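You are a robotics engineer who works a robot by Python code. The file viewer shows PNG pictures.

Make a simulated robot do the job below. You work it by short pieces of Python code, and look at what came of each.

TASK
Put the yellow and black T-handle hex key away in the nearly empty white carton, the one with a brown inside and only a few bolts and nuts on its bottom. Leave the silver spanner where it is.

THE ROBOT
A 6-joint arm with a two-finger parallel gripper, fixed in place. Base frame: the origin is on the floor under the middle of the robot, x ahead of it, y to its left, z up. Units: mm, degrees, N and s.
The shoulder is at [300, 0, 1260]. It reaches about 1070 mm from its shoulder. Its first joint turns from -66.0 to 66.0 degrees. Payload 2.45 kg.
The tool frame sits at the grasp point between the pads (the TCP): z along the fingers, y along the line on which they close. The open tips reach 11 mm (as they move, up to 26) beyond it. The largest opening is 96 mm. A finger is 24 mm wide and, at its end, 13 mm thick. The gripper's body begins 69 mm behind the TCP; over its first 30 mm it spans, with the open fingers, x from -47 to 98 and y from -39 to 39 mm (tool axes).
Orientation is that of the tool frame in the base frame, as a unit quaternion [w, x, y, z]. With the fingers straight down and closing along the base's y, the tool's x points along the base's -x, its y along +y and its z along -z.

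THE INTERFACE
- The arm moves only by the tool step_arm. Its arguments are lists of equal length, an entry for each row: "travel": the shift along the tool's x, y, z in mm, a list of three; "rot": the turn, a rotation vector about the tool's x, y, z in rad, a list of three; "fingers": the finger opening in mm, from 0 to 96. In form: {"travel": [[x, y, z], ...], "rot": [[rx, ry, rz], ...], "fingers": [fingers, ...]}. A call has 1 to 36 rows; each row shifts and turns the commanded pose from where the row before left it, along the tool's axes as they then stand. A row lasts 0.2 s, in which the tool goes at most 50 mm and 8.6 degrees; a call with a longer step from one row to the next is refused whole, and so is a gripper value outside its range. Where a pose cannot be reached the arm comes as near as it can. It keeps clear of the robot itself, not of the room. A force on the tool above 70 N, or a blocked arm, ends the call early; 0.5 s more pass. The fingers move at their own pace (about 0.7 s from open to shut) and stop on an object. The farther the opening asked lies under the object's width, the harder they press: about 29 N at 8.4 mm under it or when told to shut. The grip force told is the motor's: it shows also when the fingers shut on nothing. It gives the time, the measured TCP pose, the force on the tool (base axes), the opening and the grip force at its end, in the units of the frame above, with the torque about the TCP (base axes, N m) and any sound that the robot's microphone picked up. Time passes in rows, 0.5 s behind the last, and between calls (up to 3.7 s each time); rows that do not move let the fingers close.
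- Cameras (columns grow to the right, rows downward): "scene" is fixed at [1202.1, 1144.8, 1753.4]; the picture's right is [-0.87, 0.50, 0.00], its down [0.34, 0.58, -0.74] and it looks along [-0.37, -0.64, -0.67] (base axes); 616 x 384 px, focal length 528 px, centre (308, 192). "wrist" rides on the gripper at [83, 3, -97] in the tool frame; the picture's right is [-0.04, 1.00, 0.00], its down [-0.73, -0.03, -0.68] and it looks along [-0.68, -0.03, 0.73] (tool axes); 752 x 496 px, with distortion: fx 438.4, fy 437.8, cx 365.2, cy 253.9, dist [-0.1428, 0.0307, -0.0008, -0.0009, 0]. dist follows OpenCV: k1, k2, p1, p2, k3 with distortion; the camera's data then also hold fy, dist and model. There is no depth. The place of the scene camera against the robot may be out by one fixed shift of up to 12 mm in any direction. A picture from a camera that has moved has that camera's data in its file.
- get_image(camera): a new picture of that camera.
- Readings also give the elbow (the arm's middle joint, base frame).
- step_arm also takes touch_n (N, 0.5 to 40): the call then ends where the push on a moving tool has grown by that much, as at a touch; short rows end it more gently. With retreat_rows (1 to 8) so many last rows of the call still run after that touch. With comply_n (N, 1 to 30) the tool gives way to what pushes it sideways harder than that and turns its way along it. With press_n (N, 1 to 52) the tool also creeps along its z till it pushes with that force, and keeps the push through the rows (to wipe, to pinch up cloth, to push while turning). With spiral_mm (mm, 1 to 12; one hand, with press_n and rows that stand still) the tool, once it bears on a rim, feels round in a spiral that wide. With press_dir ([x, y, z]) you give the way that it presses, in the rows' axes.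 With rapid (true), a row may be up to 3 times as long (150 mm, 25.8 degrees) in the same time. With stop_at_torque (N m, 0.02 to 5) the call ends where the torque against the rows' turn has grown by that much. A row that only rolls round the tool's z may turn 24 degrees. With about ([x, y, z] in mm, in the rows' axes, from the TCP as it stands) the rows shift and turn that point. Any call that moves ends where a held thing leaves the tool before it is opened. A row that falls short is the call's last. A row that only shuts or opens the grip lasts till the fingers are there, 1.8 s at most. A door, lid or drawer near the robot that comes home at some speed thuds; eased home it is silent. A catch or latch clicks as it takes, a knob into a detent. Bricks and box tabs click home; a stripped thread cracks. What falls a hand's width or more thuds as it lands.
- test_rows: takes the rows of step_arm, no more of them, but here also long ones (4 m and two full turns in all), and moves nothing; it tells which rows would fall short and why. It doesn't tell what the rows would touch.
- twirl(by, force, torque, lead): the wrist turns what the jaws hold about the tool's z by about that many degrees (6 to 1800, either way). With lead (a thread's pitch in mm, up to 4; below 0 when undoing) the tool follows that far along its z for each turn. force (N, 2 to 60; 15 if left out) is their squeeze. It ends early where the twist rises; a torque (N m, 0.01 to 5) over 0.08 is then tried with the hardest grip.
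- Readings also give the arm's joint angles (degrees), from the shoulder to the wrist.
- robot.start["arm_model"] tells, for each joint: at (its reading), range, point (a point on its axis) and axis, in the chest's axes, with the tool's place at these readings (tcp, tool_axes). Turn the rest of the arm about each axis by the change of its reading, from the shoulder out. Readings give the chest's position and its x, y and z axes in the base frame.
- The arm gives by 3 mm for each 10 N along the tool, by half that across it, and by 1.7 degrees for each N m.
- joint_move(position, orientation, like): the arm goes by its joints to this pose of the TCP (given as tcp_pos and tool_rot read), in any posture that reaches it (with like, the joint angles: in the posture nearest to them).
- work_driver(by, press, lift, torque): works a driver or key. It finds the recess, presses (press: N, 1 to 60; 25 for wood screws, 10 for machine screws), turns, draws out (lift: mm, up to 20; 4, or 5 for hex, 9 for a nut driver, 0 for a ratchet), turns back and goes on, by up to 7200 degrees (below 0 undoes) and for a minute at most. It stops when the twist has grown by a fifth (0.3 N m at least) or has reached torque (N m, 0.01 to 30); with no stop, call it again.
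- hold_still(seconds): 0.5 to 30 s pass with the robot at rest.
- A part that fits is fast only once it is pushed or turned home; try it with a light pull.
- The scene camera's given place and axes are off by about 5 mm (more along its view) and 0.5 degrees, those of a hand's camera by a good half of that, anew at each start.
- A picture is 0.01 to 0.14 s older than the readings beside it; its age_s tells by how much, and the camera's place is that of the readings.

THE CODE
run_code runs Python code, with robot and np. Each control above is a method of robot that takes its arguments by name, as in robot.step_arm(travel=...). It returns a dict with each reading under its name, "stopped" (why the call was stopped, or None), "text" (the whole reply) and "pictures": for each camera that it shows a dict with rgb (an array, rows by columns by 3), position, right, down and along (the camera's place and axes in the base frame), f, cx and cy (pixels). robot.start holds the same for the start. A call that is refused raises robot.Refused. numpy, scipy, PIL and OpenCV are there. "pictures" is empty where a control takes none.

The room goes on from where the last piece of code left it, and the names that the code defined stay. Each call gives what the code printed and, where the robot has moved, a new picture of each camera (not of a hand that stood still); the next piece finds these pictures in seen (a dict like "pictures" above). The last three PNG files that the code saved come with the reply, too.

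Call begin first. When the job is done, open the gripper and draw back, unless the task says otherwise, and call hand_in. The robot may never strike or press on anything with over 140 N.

Request:
begin()

```text
The code runs in /workdir/runs/start0.
time: 0.0
tcp_pos: [885.0, 27.4, 674.8]
tool_rot: [-0.001, 0.0, 1.0, 0.0]
contact_force: [-0.4, -0.7, 0.1]
ft_torque: [-0.02, 0.0, -0.02]
width: 96.0
gripper_force: 0.2
joint angles: [-2.6, 19.8, 0.0, 82.3, 0.0, -102.1, 2.6]
elbow: [489.9, 8.4, 857.0]
chest position: [302.6, 0.2, 1259.2]
chest axes: [[1.0, 0.0, -0.0019], [0.0, 1.0, -0.0002], [0.0019, 0.0002, 1.0]]
at 0 s; pictures: scene, wrist
```

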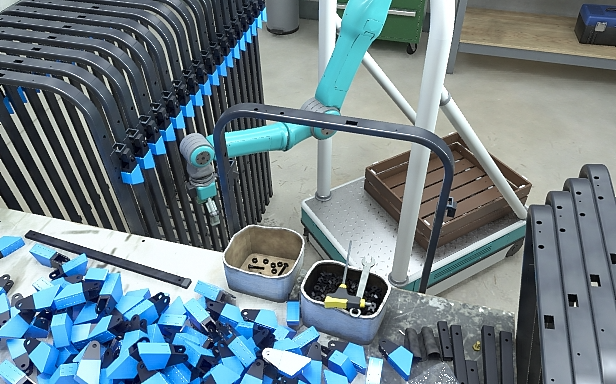

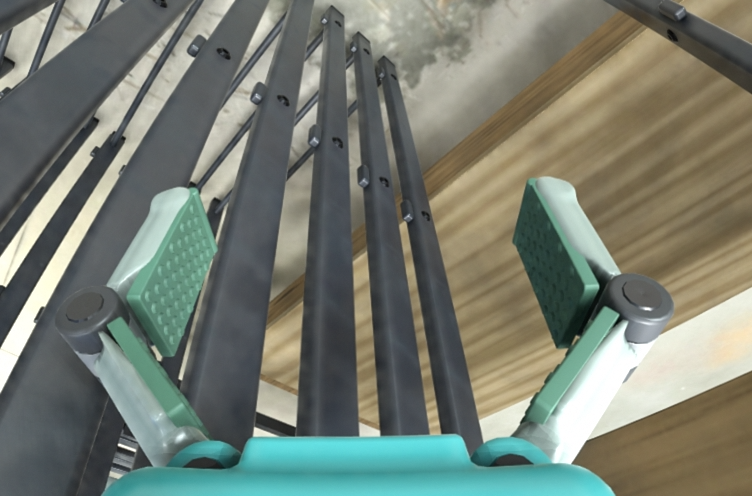

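```python
from PIL import Image
import json
s=robot.start
for k,v in s.items():
    if k!='pictures': print(k, v)
for c,p in s['pictures'].items():
    print(c,{k:(v if k!='rgb' else v.shape) for k,v in p.items()})
im=Image.fromarray(s['pictures']['scene']['rgb'])
im.resize((1848,1152),Image.LANCZOS).save('a.png')
im.crop((200,200,420,360)).resize((1320,960),Image.LANCZOS).save('b.png')
```

```text
stopped None
text time: 0.0
tcp_pos: [885.0, 27.4, 674.8]
tool_rot: [-0.001, 0.0, 1.0, 0.0]
contact_force: [-0.4, -0.7, 0.1]
ft_torque: [-0.02, 0.0, -0.02]
width: 96.0
gripper_force: 0.2
joint angles: [-2.6, 19.8, 0.0, 82.3, 0.0, -102.1, 2.6]
elbow: [489.9, 8.4, 857.0]
chest position: [302.6, 0.2, 1259.2]
chest axes: [[1.0, 0.0, -0.0019], [0.0, 1.0, -0.0002], [0.0019, 0.0002, 1.0]]
time 0.0
tcp_pos [885.0, 27.4, 674.8]
tool_rot [-0.001, 0.0, 1.0, 0.0]
contact_force [-0.4, -0.7, 0.1]
ft_torque [-0.02, 0.0, -0.02]
width 96.0
gripper_force 0.2
joint angles [-2.6, 19.8, 0.0, 82.3, 0.0, -102.1, 2.6]
elbow [489.9, 8.4, 857.0]
chest position [302.6, 0.2, 1259.2]
chest axes [[1.0, 0.0, -0.0019], [0.0, 1.0, -0.0002], [0.0019, 0.0002, 1.0]]
arm_model {'at': [-2.62, 19.78, 0.0, 82.34, -0.01, -102.07, 2.62], 'range': [[-64.0, 64.0], [-84.0, 124.0], [0.0, 0.0], [2.0, 147.0], [-164.0, 164.0], [-115.0, 115.0], [-172.0, 172.0]], 'point': [[-2.6, -0.2, 100.9], [-2.4, -0.2, 0.9], [43.0, 1.9, -124.7], [187.5, 8.5, -403.8], [319.5, 14.6, -417.1], [581.6, 26.6, -360.3], [581.8, 26.6, -430.3]], 'axis': [[0.0019, 0.0002, -1.0], [0.0457, -0.999, -0.0001], [0.0, 0.0, 0.0], [0.0457, -0.999, -0.0001], [0.9763, 0.0447, 0.2118], [0.0457, -0.999, 0.0], [0.0029, 0.0001, -1.0]], 'slides': [False, False, False, False, False, False, False], 'tcp': [582.2, 26.6, -581.9], 'tool_axes': [[-1.0, 0.0, -0.0029], [0.0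, 1.0, 0.0001], [0.0029, 0.0001, -1.0]]}
scene {'position': array([1202.1, 1144.8, 1753.4]), 'right': array([-0.8652,  0.5013,  0.    ]), 'down': array([ 0.3357,  0.5794, -0.7427]), 'along': array([-0.3724, -0.6427, -0.6696]), 'f': 527.5, 'cx': 308.0, 'cy': 192.0, 'age_s': 0.038, 'rgb': (384, 616, 3)}
wrist {'position': array([801.3,  29.7, 773. ]), 'right': array([3.980e-02, 9.992e-01, 2.000e-04]), 'down': array([ 0.7346, -0.0293,  0.6779]), 'along': array([ 0.6774, -0.0269, -0.7352]), 'f': 438.4, 'cx': 365.2, 'cy': 253.9, 'fy': 437.8, 'dist': array([-0.1428,  0.0307, -0.0008, -0.0009,  0.    ]), 'model': 'radial', 'age_s': 0.033, 'rgb': (496, 752, 3)}
at 0 s; pictures: a.png, b.png
```

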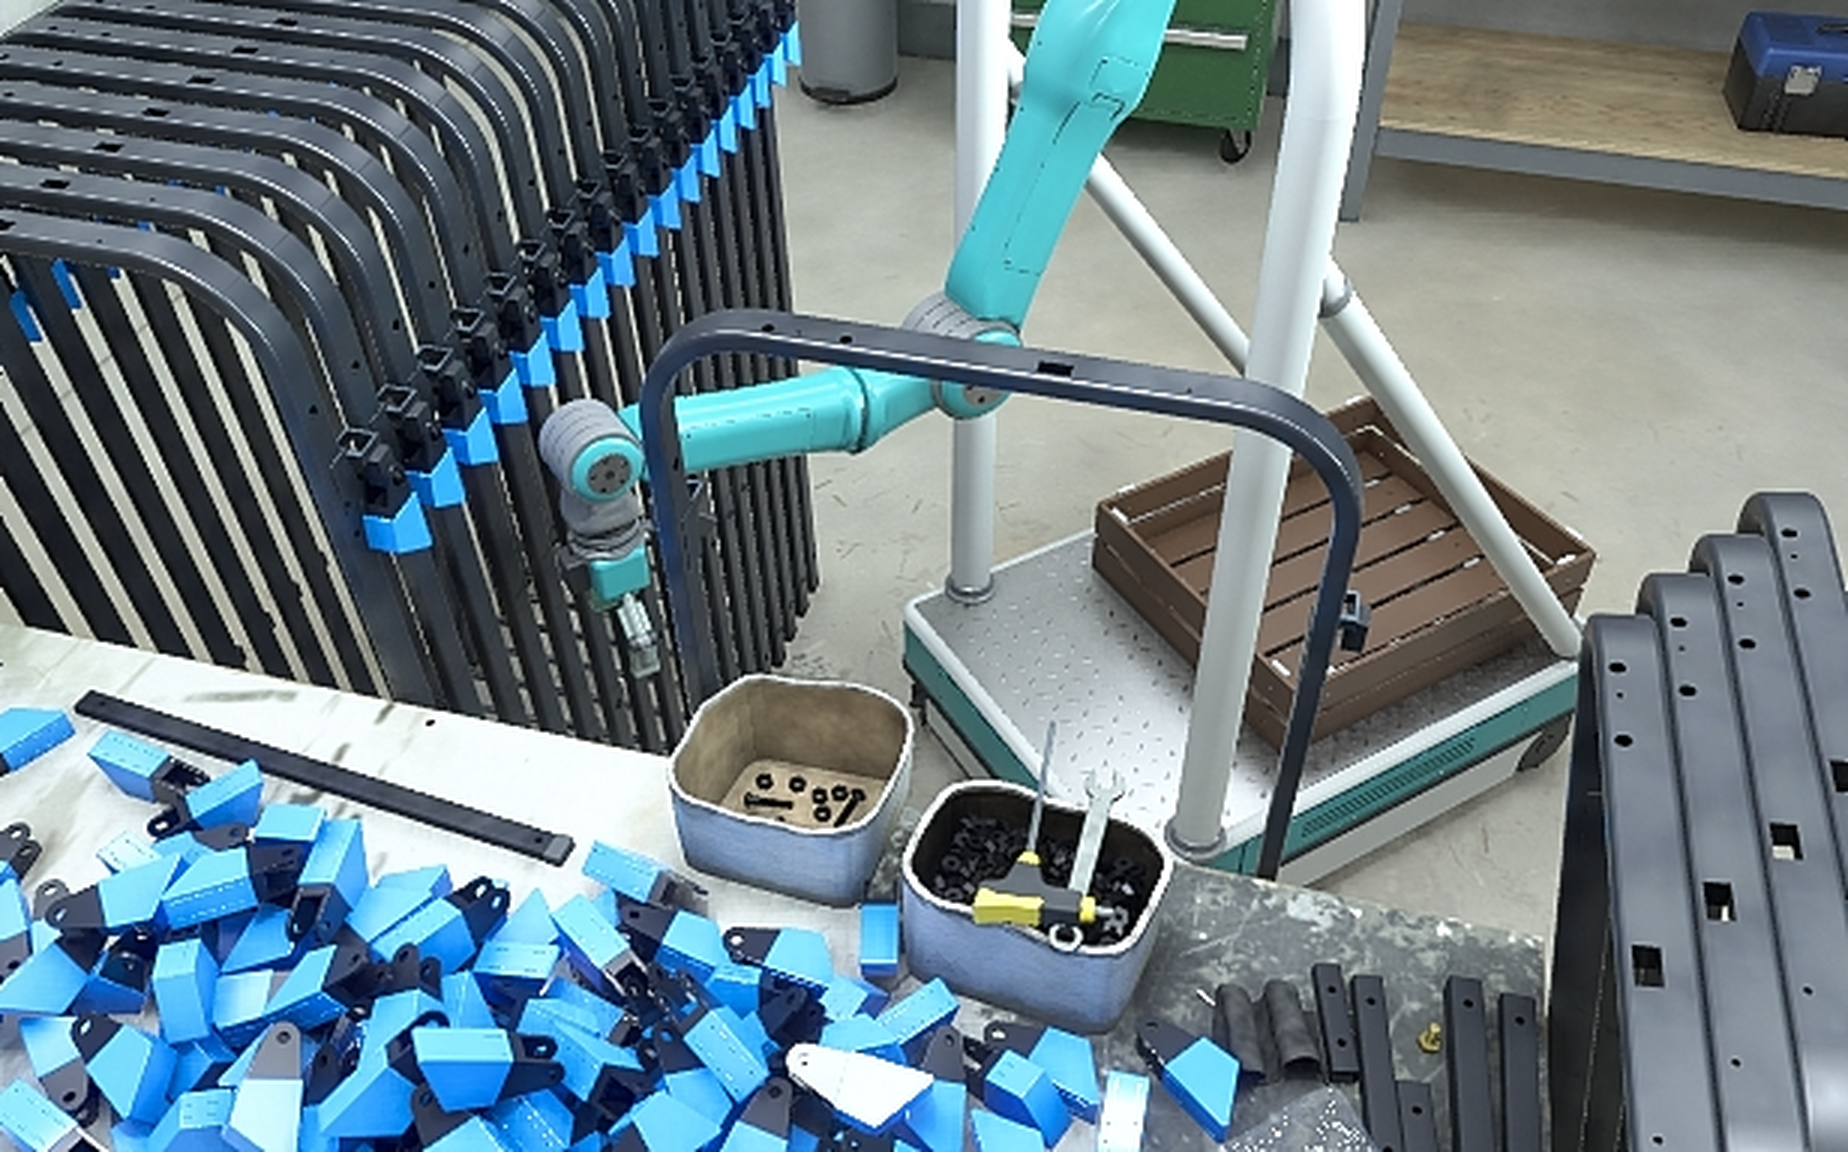

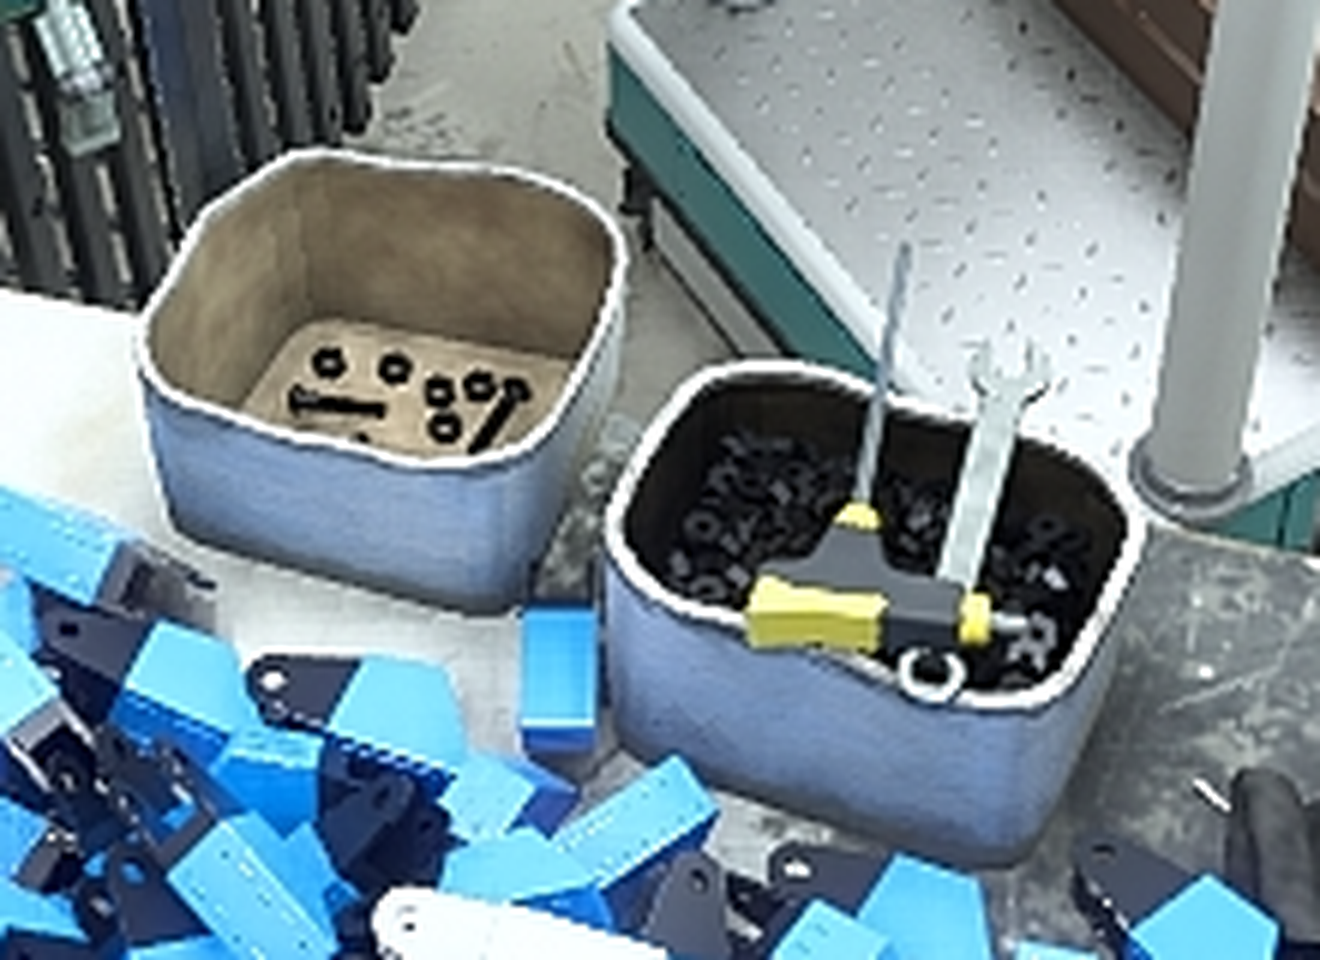

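```python
import cv2
from scipy.spatial.transform import Rotation as Rot
np.set_printoptions(precision=3,suppress=True,linewidth=150)
def ray(p,u,v):
    if 'dist' in p and p['dist'] is not None:
        K=np.array([[p['f'],0,p['cx']],[0,p.get('fy',p['f']),p['cy']],[0,0,1]])
        x,y=cv2.undistortPointsIter(np.array([[[u,v]]],float),K,np.array(p['dist'],float),None,None,(3,100,1e-9))[0,0]
    else:
        x,y=(u-p['cx'])/p['f'],(v-p['cy'])/p['f']
    d=np.array(p['along'])+x*np.array(p['right'])+y*np.array(p['down'])
    return np.array(p['position'],float),d/np.linalg.norm(d)
def proj(p,P):
    P=np.atleast_2d(np.array(P,float))-np.array(p['position'])
    z=P@np.array(p['along']);x=P@np.array(p['right'])/z;y=P@np.array(p['down'])/z
    if 'dist' in p:
        k1,k2,p1,p2,k3=p['dist'];r2=x*x+y*y;g=1+k1*r2+k2*r2*r2
        x,y=x*g+2*p1*x*y+p2*(r2+2*x*x),y*g+p1*(r2+2*y*y)+2*p2*x*y
    return np.c_[p['cx']+p['f']*x,p['cy']+p.get('fy',p['f'])*y]
def atz(p,u,v,z):
    o,d=ray(p,u,v);return o+d*(z-o[2])/d[2]
def tri(obs):
    A=np.zeros((3,3));b=np.zeros(3);rs=[ray(*o) for o in obs]
    for o,d in rs:
        M=np.eye(3)-np.outer(d,d);A+=M;b+=M@o
    X=np.linalg.solve(A,b)
    return X,[round(float(np.linalg.norm(np.cross(X-o,d))),1) for o,d in rs]
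def plane(p,a,b):
    o,d1=ray(p,*a);_,d2=ray(p,*b);n=np.cross(d1,d2);n/=np.linalg.norm(n);return n,n@o
def hit(p,uv,pl):
    o,d=ray(p,*uv);return o+d*(pl[1]-pl[0]@o)/(pl[0]@d)
S0=s['pictures']['scene'];W0=s['pictures']['wrist']
pl=plane(W0,(620,2),(750,68))
print('left leg',[hit(S0,uv,pl) for uv in [(219,140),(225,185),(232,230)]])
pl=plane(S0,(219,140),(232,230))
print('left leg w',[hit(W0,uv,pl) for uv in [(620,2),(750,68)]])
for z in (700,750,800,850,900):
    print(z,'edge',atz(S0,0,209,z),atz(S0,222,250,z),atz(S0,513,313,z),'cartons',atz(S0,263,290,z),atz(S0,345,330,z))
for uv in [(333,10),(360,35),(387,60)]: print('feet',atz(W0,*uv,0))
print(proj(S0,[s['tcp_pos'],s['elbow'],[884,27,899]]))
print('post feet',atz(S0,324,196,200),atz(S0,399,279,200))
```

```text
left leg [array([ -82605.21 , -252165.747, -190841.804]), array([ -5780.608, -20009.542, -17384.269]), array([ -607.669, -4304.738, -4100.216])]
left leg w [array([1031.663,  650.614, -366.792]), array([1118.514,  913.143, -168.999])]
700 edge [1420.207 -247.606  700.   ] [929.472 218.353 700.   ] [409.966 749.787 700.   ] cartons [893.971 391.093 700.   ] [781.1   588.822 700.   ]
750 edge [1409.855 -181.515  750.   ] [942.412 262.327 750.   ] [447.564 768.536 750.   ] cartons [908.597 426.868 750.   ] [801.083 615.212 750.   ]
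800 edge [1399.502 -115.424  800.   ] [955.352 306.301 800.   ] [485.163 787.286 800.   ] cartons [923.222 462.643 800.   ] [821.066 641.602 800.   ]
850 edge [1389.15   -49.333  850.   ] [968.293 350.275 850.   ] [522.762 806.035 850.   ] cartons [937.847 498.418 850.   ] [841.049 667.991 850.   ]
900 edge [1378.797   16.758  900.   ] [981.233 394.249 900.   ] [560.361 824.784 900.   ] cartons [952.473 534.193 900.   ] [861.032 694.381 900.   ]
feet [969.678 -29.329   0.   ]
feet [1012.161   12.797    0.   ]
feet [1056.638   57.658    0.   ]
[[211.265 207.977]
 [323.377 115.392]
 [201.25  147.12 ]]
post feet [ 290.861 -288.671  200.   ] [287.642 241.384 200.   ]
at 0 s; pictures: none, as the robot has not moved
```

```python
from scipy.optimize import least_squares
AM=s['arm_model'];CH=np.array(s['chest position']);CA=np.array(s['chest axes'])
def fk(q):
    Rm=np.eye(3);t=np.zeros(3);pts=[]
    for i in range(7):
        a=np.array(AM['axis'][i]);p=np.array(AM['point'][i])
        pts.append(Rm@p+t)
        if np.linalg.norm(a)<.1: continue
        Ri=Rot.from_rotvec(a/np.linalg.norm(a)*np.radians(q[i]-AM['at'][i])).as_matrix()
        t=Rm@(p-Ri@p)+t;Rm=Rm@Ri
    tcp=Rm@np.array(AM['tcp'])+t
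    Rt=Rm@np.array(AM['tool_axes']).T
    return CH+CA.T@tcp, CA.T@Rt, np.array([CH+CA.T@p for p in pts])
IDX=[0,1,3,4,5,6]
def ik(P,R,q0):
    lo=np.array([AM['range'][i][0] for i in IDX]);hi=np.array([AM['range'][i][1] for i in IDX])
    def f(x):
        q=np.zeros(7);q[IDX]=x;p,r,_=fk(q)
        return np.r_[p-P,300*Rot.from_matrix(r@R.T).as_rotvec()]
    r=least_squares(f,np.clip(np.array(q0)[IDX],lo+.01,hi-.01),bounds=(lo,hi))
    q=np.zeros(7);q[IDX]=r.x;return q,np.linalg.norm(r.fun)
def q2R(q): return Rot.from_quat([q[1],q[2],q[3],q[0]]).as_matrix()
def R2q(R):
    q=Rot.from_matrix(R).as_quat();return [q[3],q[0],q[1],q[2]]
R0=np.diag([-1.,1,-1])
def ori(yaw,pitch=0,roll=0):
    # yaw: heading; pitch: fingers lean forward along heading; roll about tool z
    return Rot.from_euler('z',yaw,degrees=True).as_matrix()@Rot.from_euler('y',-pitch,degrees=True).as_matrix()@R0@Rot.from_euler('z',roll,degrees=True).as_matrix()
last=s; grip=96
def rows(way,P=None,R=None,step=30,ang=6,g=None):
    P=np.array(last['tcp_pos'],float) if P is None else P;R=q2R(last['tool_rot']) if R is None else R
    T=[];RR=[];poses=[]
    for P1,R1 in way:
        P1=np.array(P1,float);rv=Rot.from_matrix(R.T@R1).as_rotvec()
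        n=int(max(1,np.ceil(np.linalg.norm(P1-P)/step),np.ceil(np.degrees(np.linalg.norm(rv))/ang)))
        d=(P1-P)/n
        for i in range(n):
            T.append((R.T@d).tolist());RR.append((rv/n).tolist());R=R@Rot.from_rotvec(rv/n).as_matrix();P=P+d;poses.append((P,R))
    return dict(travel=T,rot=RR,fingers=[grip if g is None else g]*len(T)),poses
def show(r):
    print({k:r.get(k) for k in ['stopped','tcp_pos','tool_rot','contact_force','ft_torque','width','gripper_force','joint angles','elbow']})
    ex=[l for l in r['text'].split('\n') if not any(l.startswith(k) for k in ['time','tcp_pos','tool_rot','contact_force','ft_torque','width','gripper_force','joint angles','elbow','chest'])]
    if ex: print(ex)
def go(way,step=30,ang=6,g=None,**kw):
    global last
    a,_=rows(way,step=step,ang=ang,g=g)
    for i in range(0,len(a['travel']),36):
        last=robot.step_arm(**{k:v[i:i+36] for k,v in a.items()},**kw)
        if last['stopped']: break
    show(last);return last
def check(way,every=3,**kw):
    a,poses=rows(way,**kw);q=np.array(last['joint angles'])
    for i,(P,R) in enumerate(poses):
        q,e=ik(P,R,q)
        if i%every==0 or i==len(poses)-1:
            pts=fk(q)[2];print(i,P.round(),q.round(),round(e,1),'elb',pts[3].round(),'wr',pts[5].round())
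    if len(a['travel'])<=36: print(robot.test_rows(**a)['text'])
print(fk(s['joint angles']))
way=[([760,60,700],ori(5,0)),([700,130,800],ori(25,15))]
check(way)
```

```text
(array([883.665,  26.516, 676.117]), array([[-1., -0.,  0.],
       [-0.,  1.,  0.],
       [-0.,  0., -1.]]), array([[ 300.192,    0.02 , 1360.105],
       [ 300.202,    0.   , 1260.105],
       [ 345.408,    2.061, 1134.434],
       [ 489.477,    8.56 ,  855.108],
       [ 621.449,   14.611,  841.51 ],
       [ 883.681,   26.531,  897.718],
       [ 883.686,   26.527,  827.718]]))
0 [860.  34. 680.] [  -3.   17.    0.   87.    0. -104.    2.] 0.0 elb [468.  10. 846.] wr [860.  34. 901.]
3 [785.  53. 695.] [  -6.    8.    0.  101.    0. -109.    2.] 0.0 elb [401.  11. 825.] wr [785.  54. 917.]
6 [736.  88. 740.] [ -11.    1.    0.  116.    1. -111.   -2.] 0.0 elb [351.  10. 816.] wr [714.  80. 960.]
9 [700. 130. 800.] [ -17.   -3.    0.  129.    2. -111.   -7.] 0.0 elb [320.   6. 813.] wr [ 648.  106. 1014.]
every row is in reach
at 0 s; pictures: scene, wrist
```

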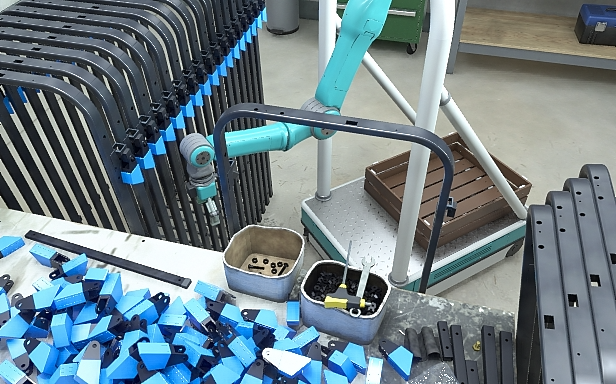

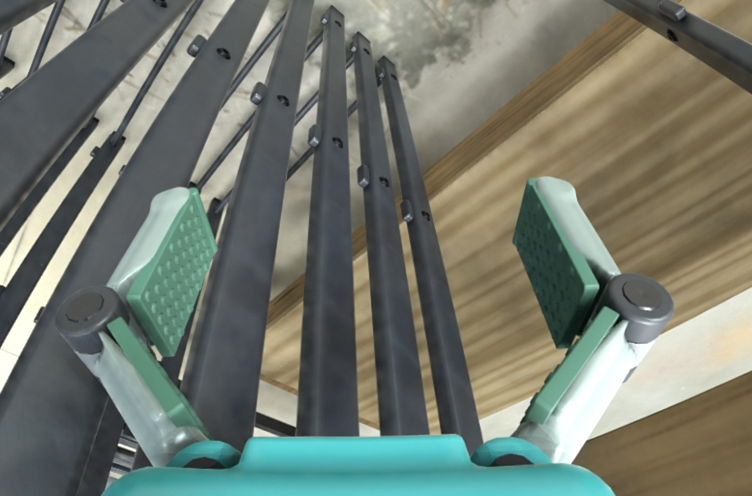

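```python
go(way,step=25)
```

```text
{'stopped': None, 'tcp_pos': [699.4, 128.7, 801.7], 'tool_rot': [0.127, -0.215, 0.968, 0.029], 'contact_force': [-0.1, 0.0, 0.6], 'ft_torque': [0.01, 0.04, 0.0], 'width': 96.0, 'gripper_force': 0.1, 'joint angles': [-16.7, -2.7, 0.0, 129.4, 2.3, -111.7, -7.2], 'elbow': [317.9, 3.8, 815.3]}
["joints allow a turn about the tool's z of: [180.0, -160.0]"]
at 4 s; pictures: scene, wrist
```

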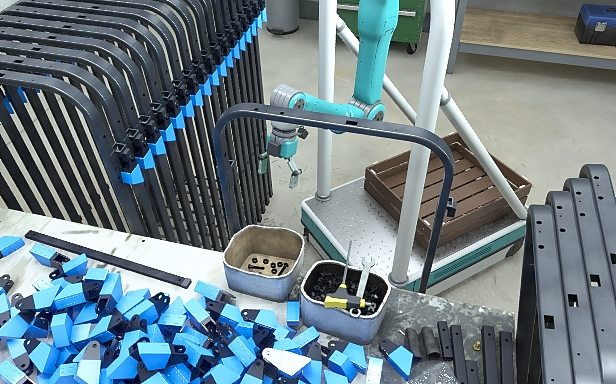

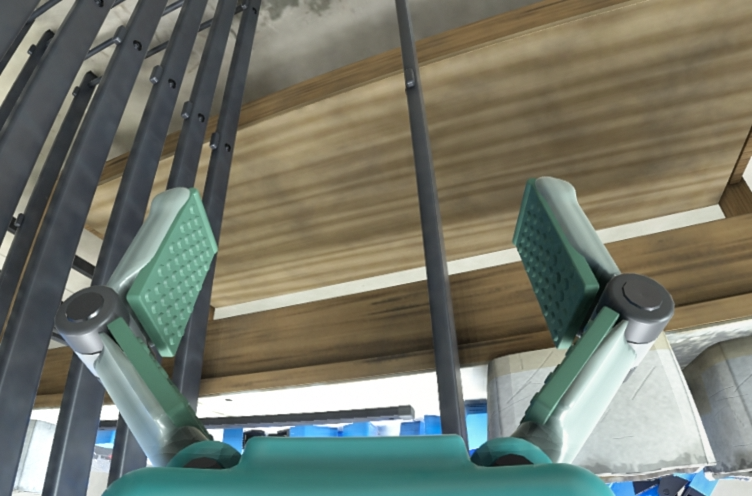

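```python
V={}
def keep(n):
    V[n]={c:dict(p) for c,p in seen.items()}
keep('a')
way=[([660,270,930],ori(45,45))]
check(way)
```

```text
0 [694. 149. 820.] [ -19.   -3.    0.  132.    4. -110.   -7.] 0.0 elb [315.   5. 813.] wr [ 630.  112. 1029.]
3 [677. 209. 875.] [ -26.   -4.    0.  139.    7. -103.   -7.] 0.0 elb [306.   3. 813.] wr [ 585.  136. 1063.]
6 [660. 270. 930.] [-33.  -4.   0. 144.   9. -95.  -8.] 0.0 elb [307.   4. 813.] wr [ 549.  159. 1087.]
every row is in reach
at 4 s; pictures: scene, wrist
```

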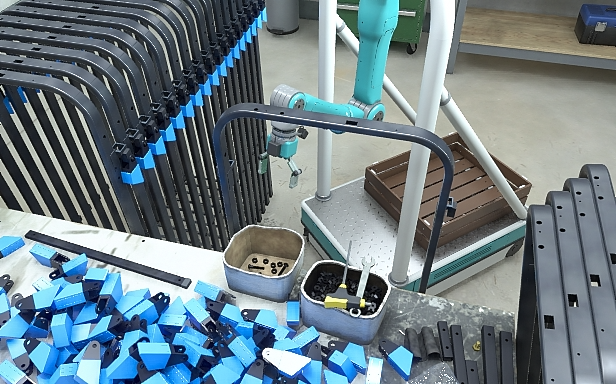

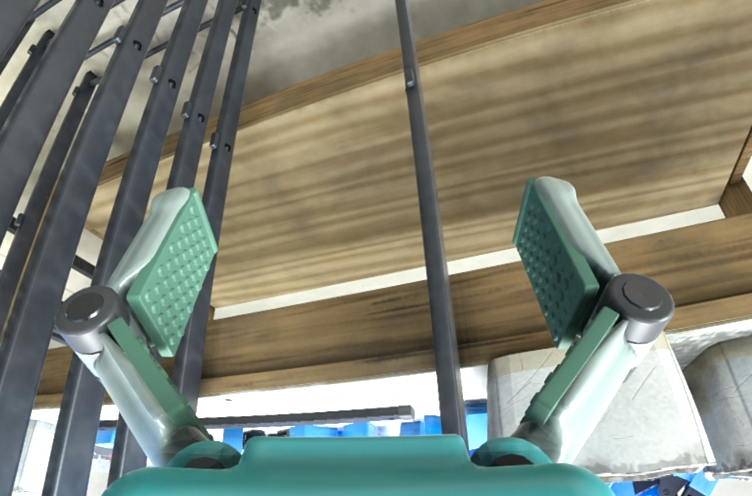

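```python
go(way,step=25)
```

```text
{'stopped': None, 'tcp_pos': [658.1, 270.2, 928.9], 'tool_rot': [0.355, -0.352, 0.854, 0.143], 'contact_force': [0.1, -0.3, 0.4], 'ft_torque': [0.0, 0.0, -0.01], 'width': 96.0, 'gripper_force': 0.0, 'joint angles': [-33.0, -4.6, 0.0, 144.1, 8.2, -94.8, -8.0], 'elbow': [304.8, 4.1, 808.1]}
["joints allow a turn about the tool's z of: [180.0, -160.0]"]
at 6 s; pictures: scene, wrist
```

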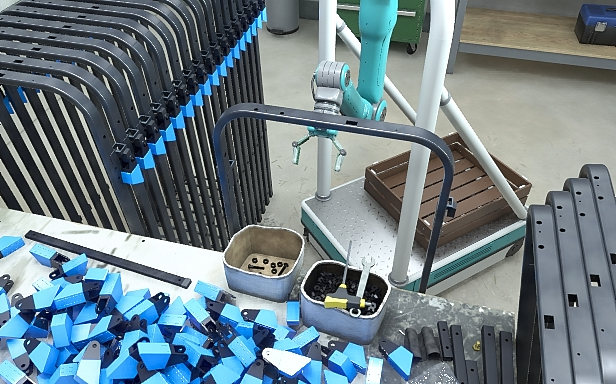

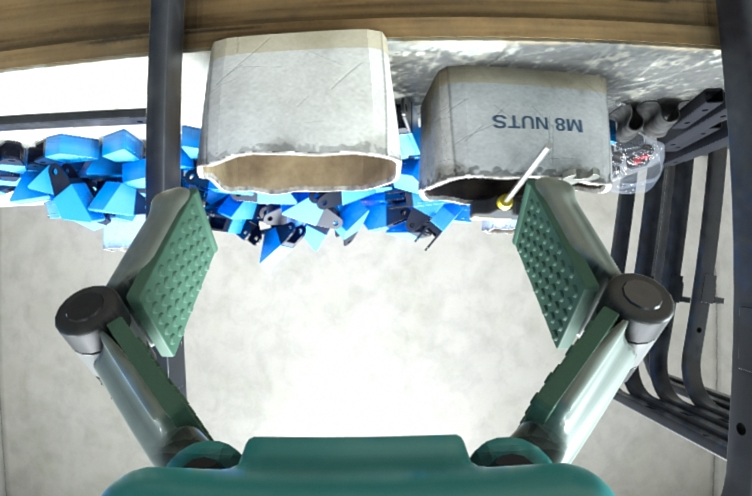

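```python
keep('b')
Wb=V['b']['wrist'];Wa=V['a']['wrist']
print(Wb['position'])
print('tip',tri([(S0,351,240.3),(Wb,547,148)]))
print('collar',tri([(S0,343.2,284.5),(Wb,505,203)]))
# legs
pl=plane(S0,(220.5,150),(231.5,225))
print('L leg',[hit(Wb,uv,pl) for uv in [(167,5),(163,150),(177,390)]])
pl2=plane(Wa,(403,10),(452,420))
print('L leg2',[hit(Wb,uv,pl2) for uv in [(167,5),(163,150),(177,390)]])
print('L leg3',[hit(S0,uv,pl2) for uv in [(220.5,150),(231.5,225)]])
pl=plane(S0,(448,175),(423.5,290))
print('R leg',[hit(Wb,uv,pl) for uv in [(733,5),(748,250),(742,480)]])
def crop(p,box,k,name,grid=None):
    im=Image.fromarray(p['rgb']).crop(box).resize(((box[2]-box[0])*k,(box[3]-box[1])*k),Image.BICUBIC);im.save(name);return im
crop(Wb,(180,0,660,260),3,'a.png')
crop(V['b']['scene'],(200,90,470,300),6,'b.png')
```

```text
[565.7 182.7 939.6]
tip (array([696.075, 478.396, 855.911]), [4.5, 4.5])
collar (array([790.34 , 588.164, 873.814]), [3.8, 3.8])
L leg [array([917.972, 293.167, 714.459]), array([919.6  , 295.9  , 839.866]), array([ 924.282,  306.749, 1034.163])]
L leg2 [array([897.375, 286.708, 727.623]), array([901.734, 290.186, 844.901]), array([ 925.821,  307.282, 1034.569])]
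L leg3 [array([ 924.604,  306.721, 1090.67 ]), array([922.491, 304.266, 867.186])]
R leg [array([575.005, 610.977, 732.143]), array([582.219, 613.571, 932.304]), array([ 586.22 ,  613.607, 1117.871])]
at 6 s; pictures: a.png, b.png
```

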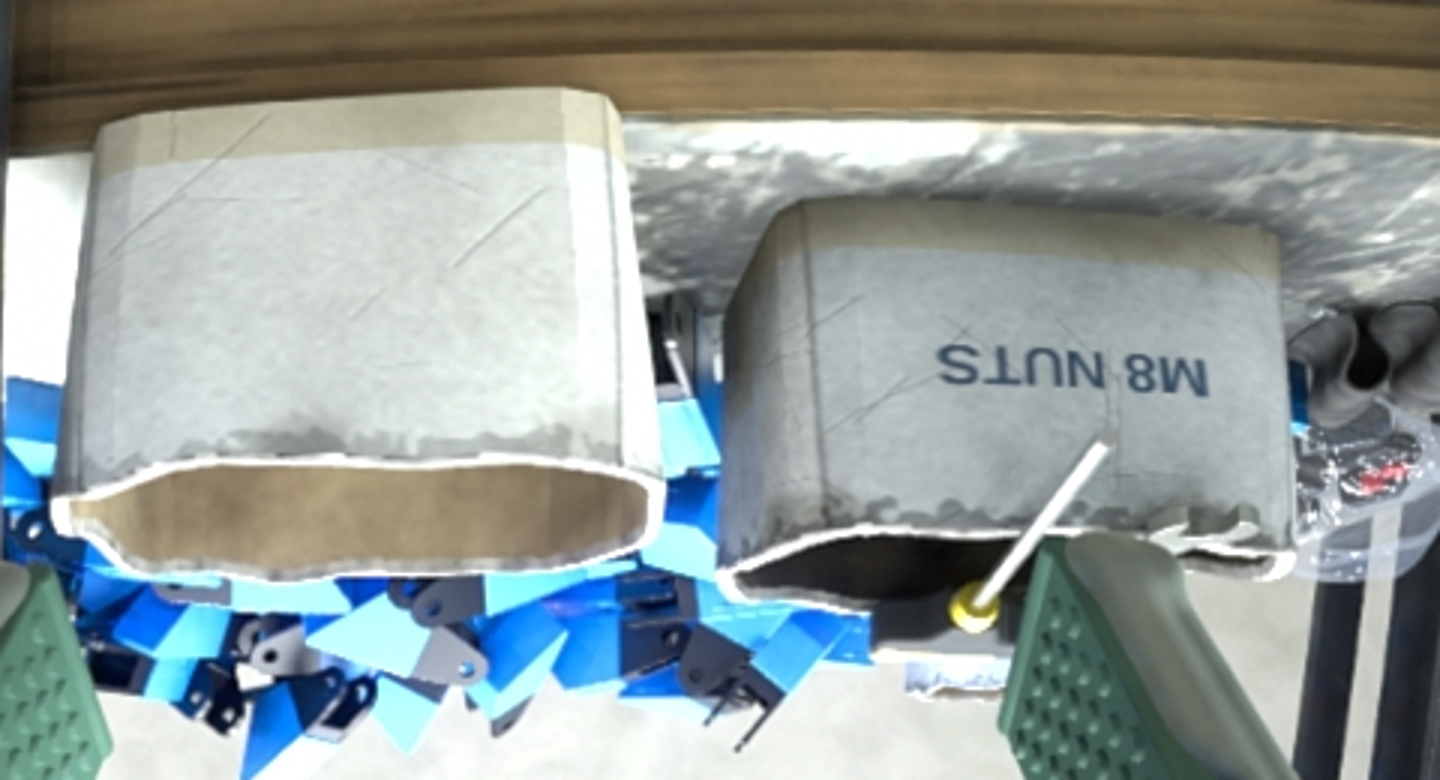

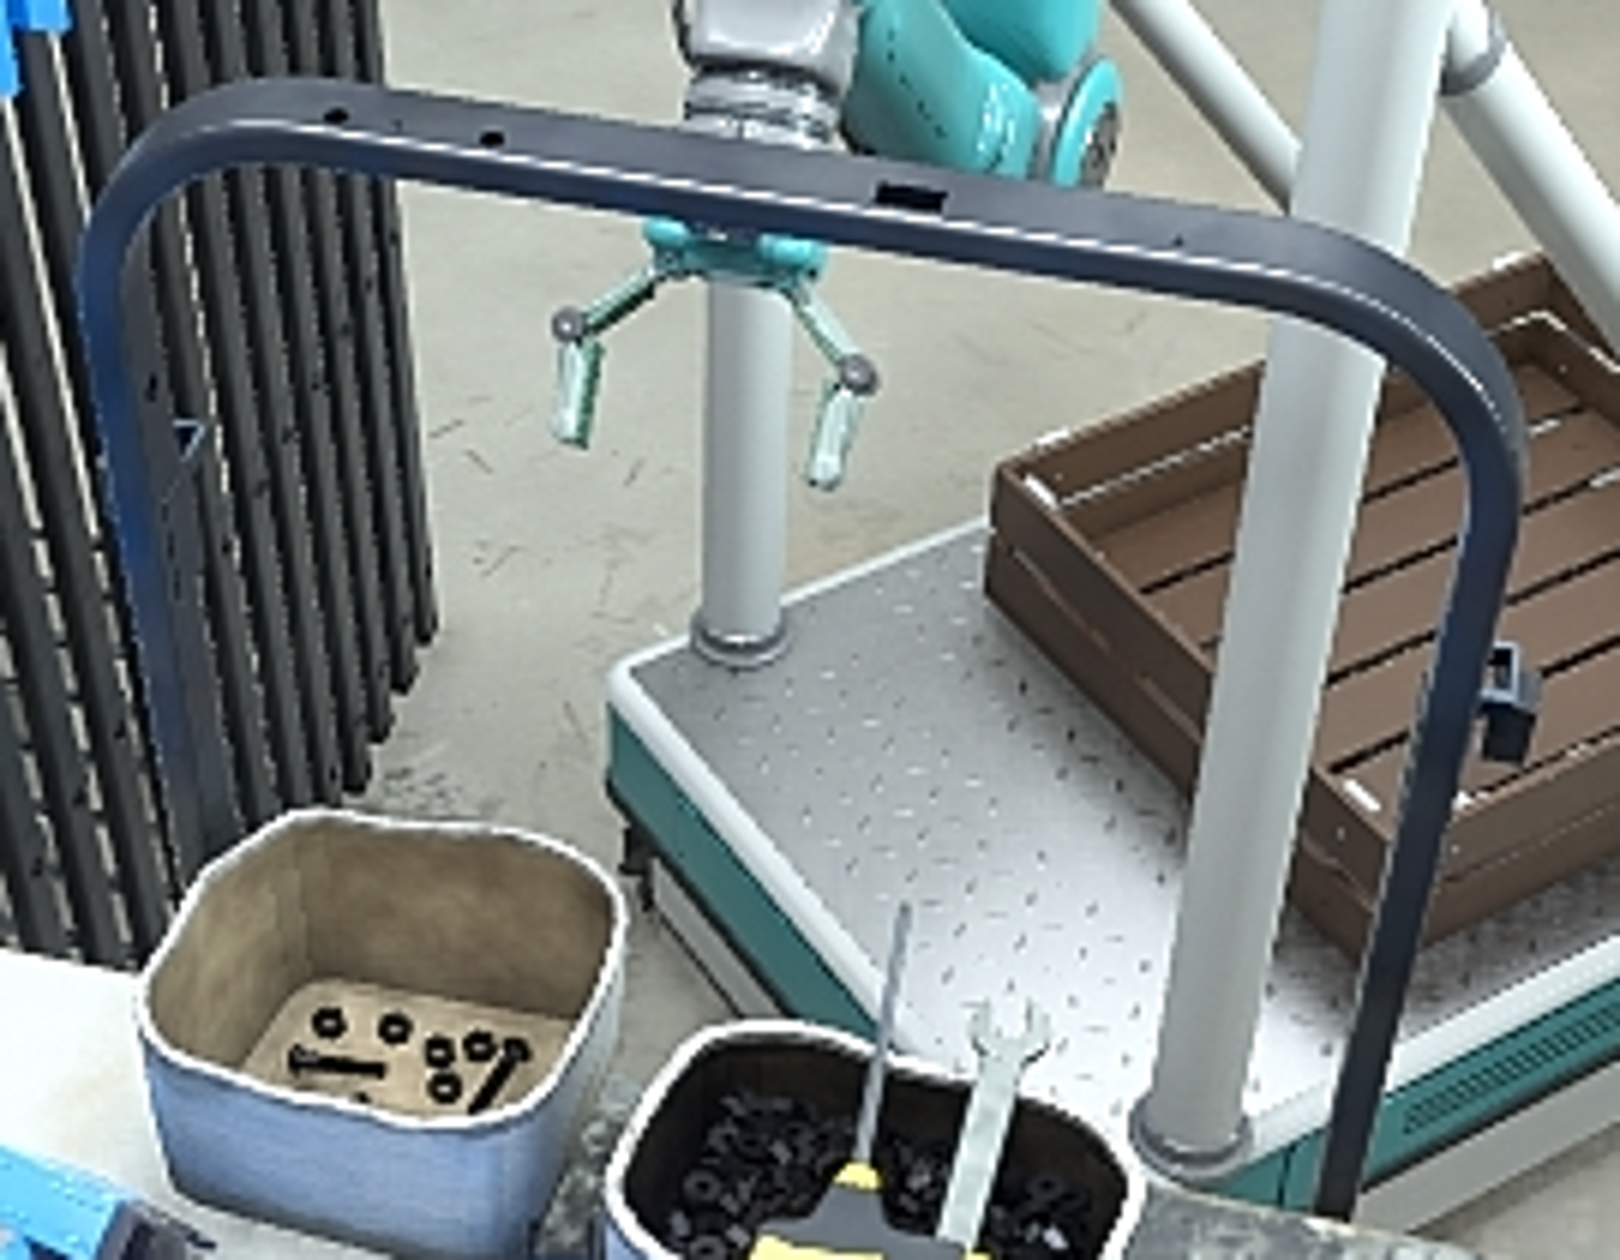

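```python
way=[([675,300,1020],ori(47,72))]
check(way)
go(way,step=25)
```

```text
0 [661. 276. 947.] [-33.  -5.   0. 145.   9. -90.  -8.] 0.0 elb [301.   0. 813.] wr [ 541.  156. 1088.]
3 [ 672.  294. 1002.] [-32.  -7.   0. 147.  14. -75.  -9.] 0.0 elb [291.  -6. 813.] wr [ 532.  146. 1090.]
4 [ 675.  300. 1020.] [-32.  -7.   0. 147.  15. -69. -10.] 0.0 elb [290.  -7. 813.] wr [ 531.  146. 1089.]
every row is in reach
{'stopped': None, 'tcp_pos': [675.8, 300.9, 1020.5], 'tool_rot': [0.538, -0.324, 0.742, 0.236], 'contact_force': [-0.4, 0.4, -0.4], 'ft_torque': [-0.02, 0.04, 0.03], 'width': 96.0, 'gripper_force': 0.1, 'joint angles': [-32.1, -6.5, 0.0, 146.8, 15.4, -69.7, -10.3], 'elbow': [291.9, -6.4, 812.5]}
["joints allow a turn about the tool's z of: [180.0, -160.0]"]
at 7 s; pictures: scene, wrist
```

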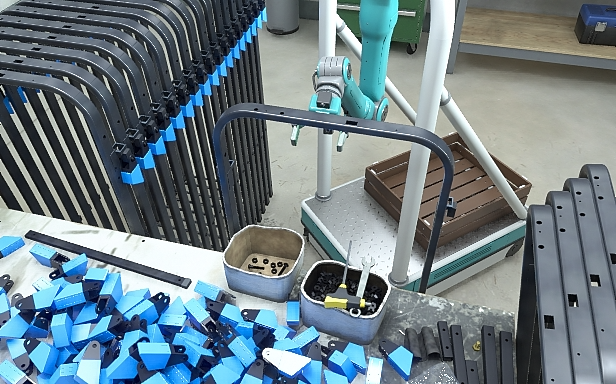

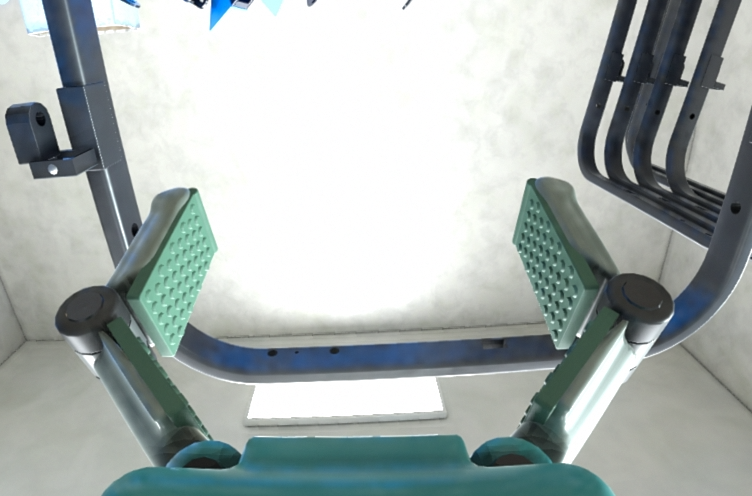

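```python
keep('c');Wc=V['c']['wrist']
U=np.array([-0.735,0.678,0]);U/=np.linalg.norm(U);N=np.array([U[1],-U[0],0])
B=np.array([U,N,[0,0,1]])
def b(P): return (B@np.array(P)).round(1)
def w(u,v,z): return B.T@np.array([u,v,z],float)
for a_,c_ in [((200+336/6,90+117/6),(272.5,353)),((200+491/6,90+139/6),(334,350)),((200+911/6,90+196/6),(493,344))]:
    X,e=tri([(S0,*a_),(Wc,*c_)]);print(X,b(X),e)
for v in (830,845,860):
    print(v,[b(hit(Wc,uv,(N,v))) for uv in [(400,344),(400,366),(400,378)]])
print('legs',b([921,300,0]),b([582,613,0]),'tip',b([696,478,856]),'collar',b([790,588,874]),'shoulder',b([300,0,1260]))
crop(Wc,(150,300,700,440),3,'a.png')
crop(V['c']['scene'],(270,30,410,170),8,'b.png')
print(proj(S0,fk(last['joint angles'])[2]),proj(S0,last['tcp_pos']))
```

```text
[ 869.512  376.969 1208.541] [-383.5  866.6 1208.5] [1.8, 1.8]
[ 838.643  421.504 1215.47 ] [-330.6  878.4 1215.5] [2.1, 2.1]
[ 706.561  458.857 1169.437] [-208.2  816.3 1169.4] [3.6, 3.6]
830 [array([-274.4,  830. , 1172.2]), array([-274.4,  830. , 1193.3]), array([-274.4,  830. , 1205.4])]
845 [array([-273.6,  845. , 1183.3]), array([-273.6,  845. , 1205.6]), array([-273.6,  845. , 1218.3])]
860 [array([-272.7,  860. , 1194.4]), array([-272.7,  860. , 1217.8]), array([-272.8,  860. , 1231.3])]
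legs [-473.6  845.     0. ] [-12.2 845.2   0. ] tip [-187.5  823.3  856. ] collar [-182.   967.8  874. ] shoulder [-220.5  203.4 1260. ]
[[389.578 -74.307]
 [385.673 -33.642]
 [383.041  12.712]
 [373.143 107.55 ]
 [360.73  105.664]
 [339.039  68.984]
 [333.948  89.967]] [[321.865 139.938]]
at 7 s; pictures: a.png, b.png
```

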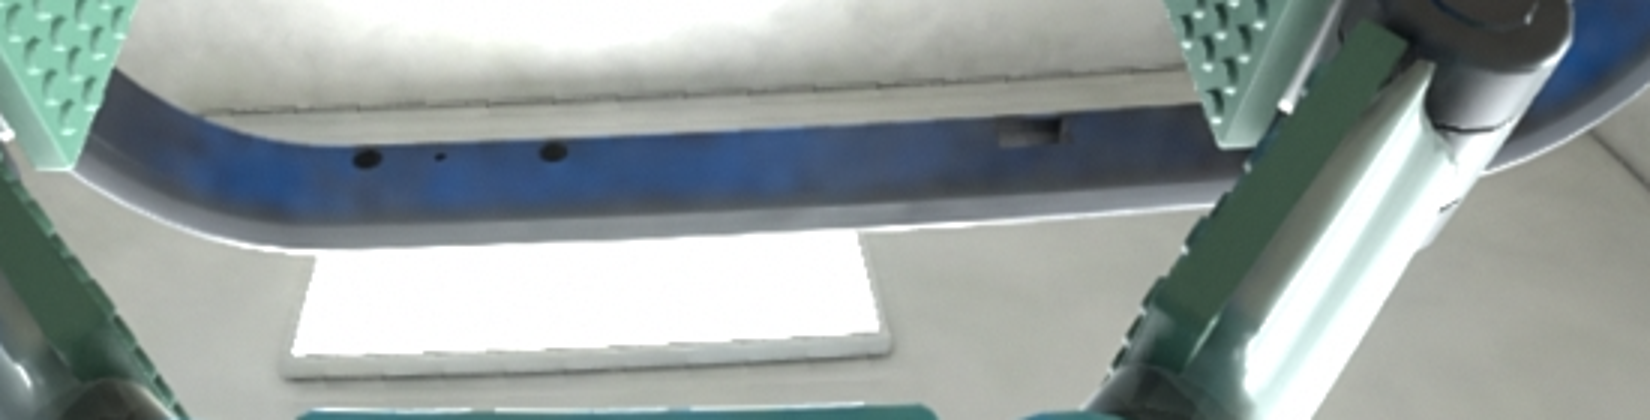

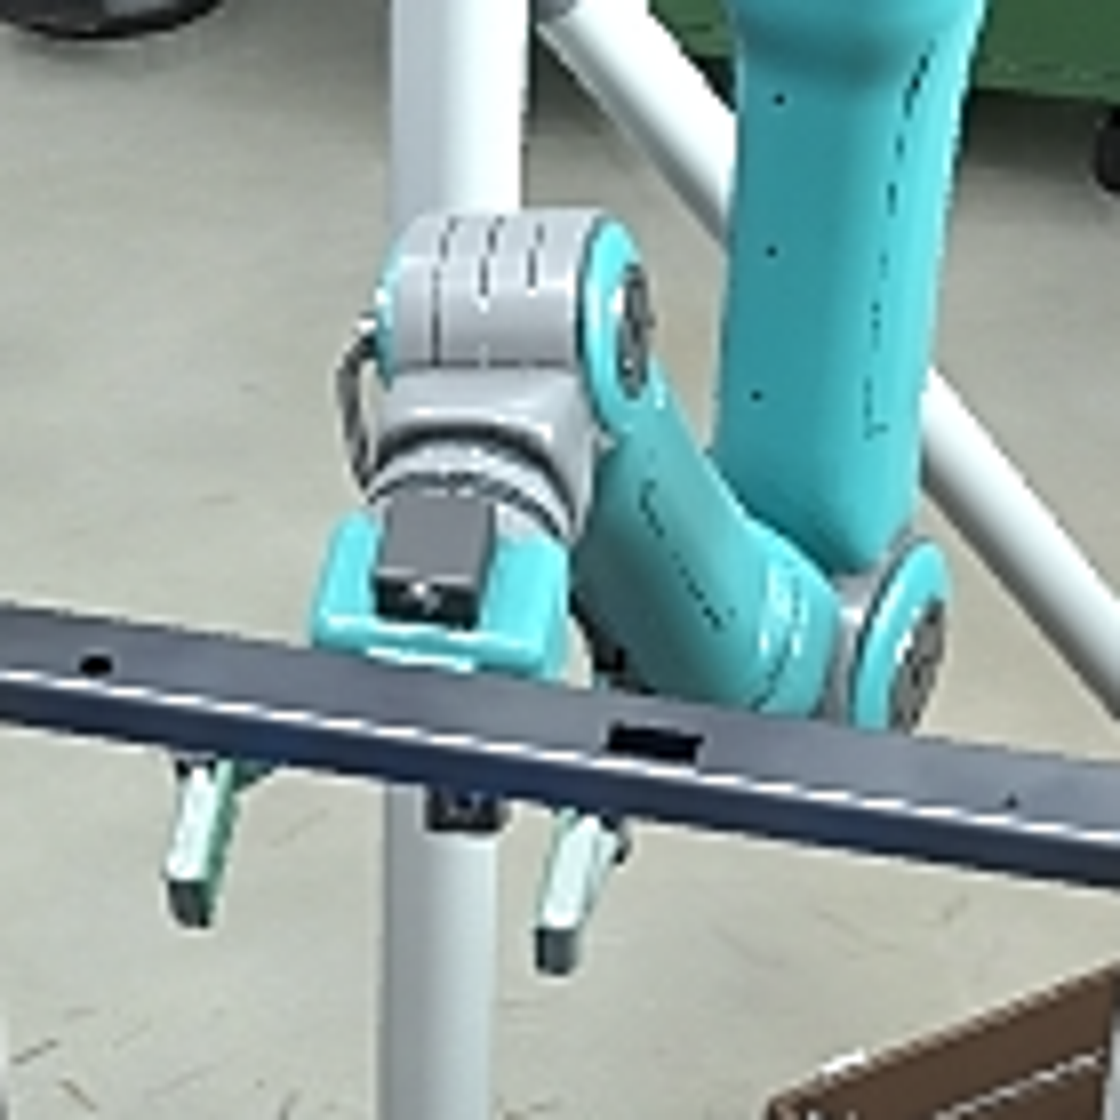

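```python
HD=np.degrees(np.arctan2(N[1],N[0]));print(HD)
# frame centre line in bench coords (u,z), half thickness 11 in plane, v 825..868
def frame_dist(Pb):
    Pb=np.atleast_2d(Pb);u,v,z=Pb.T
    uc=(-474-12)/2;hw=231;top=1198;r=75
    qx=np.abs(u-uc)-(hw-r);qz=z-(top-r)
    d=np.hypot(np.maximum(qx,0),np.maximum(qz,0))+np.minimum(np.maximum(qx,qz),0)-r
    d=np.maximum(np.abs(d)-11,0);dv=np.maximum(np.abs(v-847)-22,0)
    return np.hypot(d,dv)
def spheres(q):
    p,R,pts=fk(q);out=[]
    for t in np.linspace(0,1,14): out.append((pts[4]*(1-t)+pts[5]*t,40,'fore'))
    ax=np.cross(pts[5]-pts[4],R[:,2]);ax/=np.linalg.norm(ax)
    for k in (-25,0,25): out.append((pts[5]+k*ax,42,'wrist'))
    out.append((pts[3],60,'elbow'))
    for z in (-180,-150,-120,-95): out.append((p+R@[0,0,z],52,'body'))
    for x in (50,85): out.append((p+R@[x,0,-100],32,'cam'))
    for y in (-55,55): out.append((p+R@[0,y,-25],30,'fing'))
    return out
def clear(q):
    sp=spheres(q);d=frame_dist(np.array([B@x[0] for x in sp]))-np.array([x[1] for x in sp]);i=d.argmin();return round(d[i]),sp[i][2]
def check(way,every=3,**kw):
    a,poses=rows(way,**kw);q=np.array(last['joint angles']);mn=(999,'')
    for i,(P,R) in enumerate(poses):
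        q,e=ik(P,R,q);c=clear(q);mn=min(mn,c)
        if i%every==0 or i==len(poses)-1:
            pts=fk(q)[2];print(i,b(P).round(),q.round(),round(e,1),'wr',b(pts[5]).round(),c)
    print('min clearance',mn,'rows',len(poses))
way=[(w(-240,700,990),ori(HD,55,80)),(w(-240,740,970),ori(HD,50,165)),(w(-240,900,965),ori(HD,50,165))]
print(b(last['tcp_pos']))
check(way,ang=8)
```

```text
47.310042220802416
[-292.7  679.4 1020.5]
0 [-288.  681. 1018.] [-34.  -6.   0. 147.  12. -71.  -1.] 0.0 wr [-284.  472. 1091.] (179, 'fing')
3 [-274.  687. 1009.] [-39.  -4.   0. 146.   5. -76.  24.] 0.0 wr [-262.  485. 1100.] (176, 'fing')
6 [-259.  692. 1001.] [-42.  -1.   0. 145.   2. -83.  48.] 0.0 wr [-248.  499. 1108.] (160, 'fing')
9 [-245.  698.  993.] [-44.   1.   0. 144.   2. -89.  71.] 0.0 wr [-241.  514. 1116.] (151, 'fing')
12 [-240.  707.  986.] [-44.   3.   0. 142.   2. -91.  94.] 0.0 wr [-238.  528. 1116.] (147, 'fing')
15 [-240.  718.  981.] [-45.   4.   0. 140.   1. -91. 117.] 0.0 wr [-236.  542. 1115.] (151, 'fing')
18 [-240.  729.  976.] [-45.   6.   0. 138.   1. -92. 140.] 0.0 wr [-237.  556. 1114.] (132, 'cam')
21 [-240.  740.  970.] [-44.   7.   0. 136.   2. -93. 163.] 0.0 wr [-240.  570. 1112.] (109, 'cam')
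24 [-240.  820.  968.] [-45.  15.   0. 124.   2. -89. 163.] 0.0 wr [-240.  650. 1110.] (65, 'cam')
27 [-240.  900.  965.] [-45.  23.   0. 110.   2. -83. 163.] 0.0 wr [-240.  730. 1107.] (63, 'cam')
min clearance (61, 'cam') rows 28
at 7 s; pictures: none, as the robot has not moved
```

```python
go(way[:2],ang=8)
```

```text
{'stopped': None, 'tcp_pos': [679.4, 381.4, 969.4], 'tool_rot': [-0.12, 0.776, 0.466, 0.407], 'contact_force': [-0.4, -0.2, -0.2], 'ft_torque': [0.01, 0.03, 0.01], 'width': 96.0, 'gripper_force': 0.2, 'joint angles': [-44.2, 7.0, 0.0, 135.8, 2.5, -92.6, 163.5], 'elbow': [367.8, 65.6, 826.7]}
["joints allow a turn about the tool's z of: [10.0, -330.0]"]
at 12 s; pictures: scene, wrist
```

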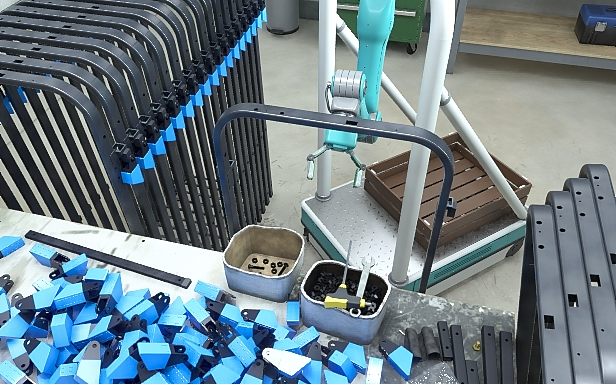

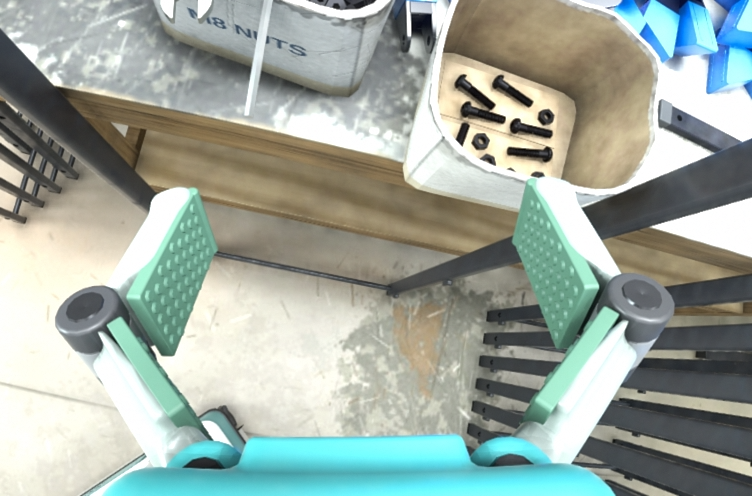

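```python
keep('d')
go([(w(-260,890,965),ori(HD,50,165))],touch_n=6)
```

```text
{'stopped': None, 'tcp_pos': [794.2, 478.5, 964.6], 'tool_rot': [-0.114, 0.776, 0.47, 0.404], 'contact_force': [-0.2, 0.4, -0.6], 'ft_torque': [0.0, -0.03, -0.02], 'width': 96.0, 'gripper_force': 0.1, 'joint angles': [-43.3, 22.0, 0.0, 112.3, 2.8, -84.6, 161.8], 'elbow': [448.4, 141.0, 862.7]}
["joints allow a turn about the tool's z of: [10.0, -330.0]"]
at 18 s; pictures: scene, wrist
```

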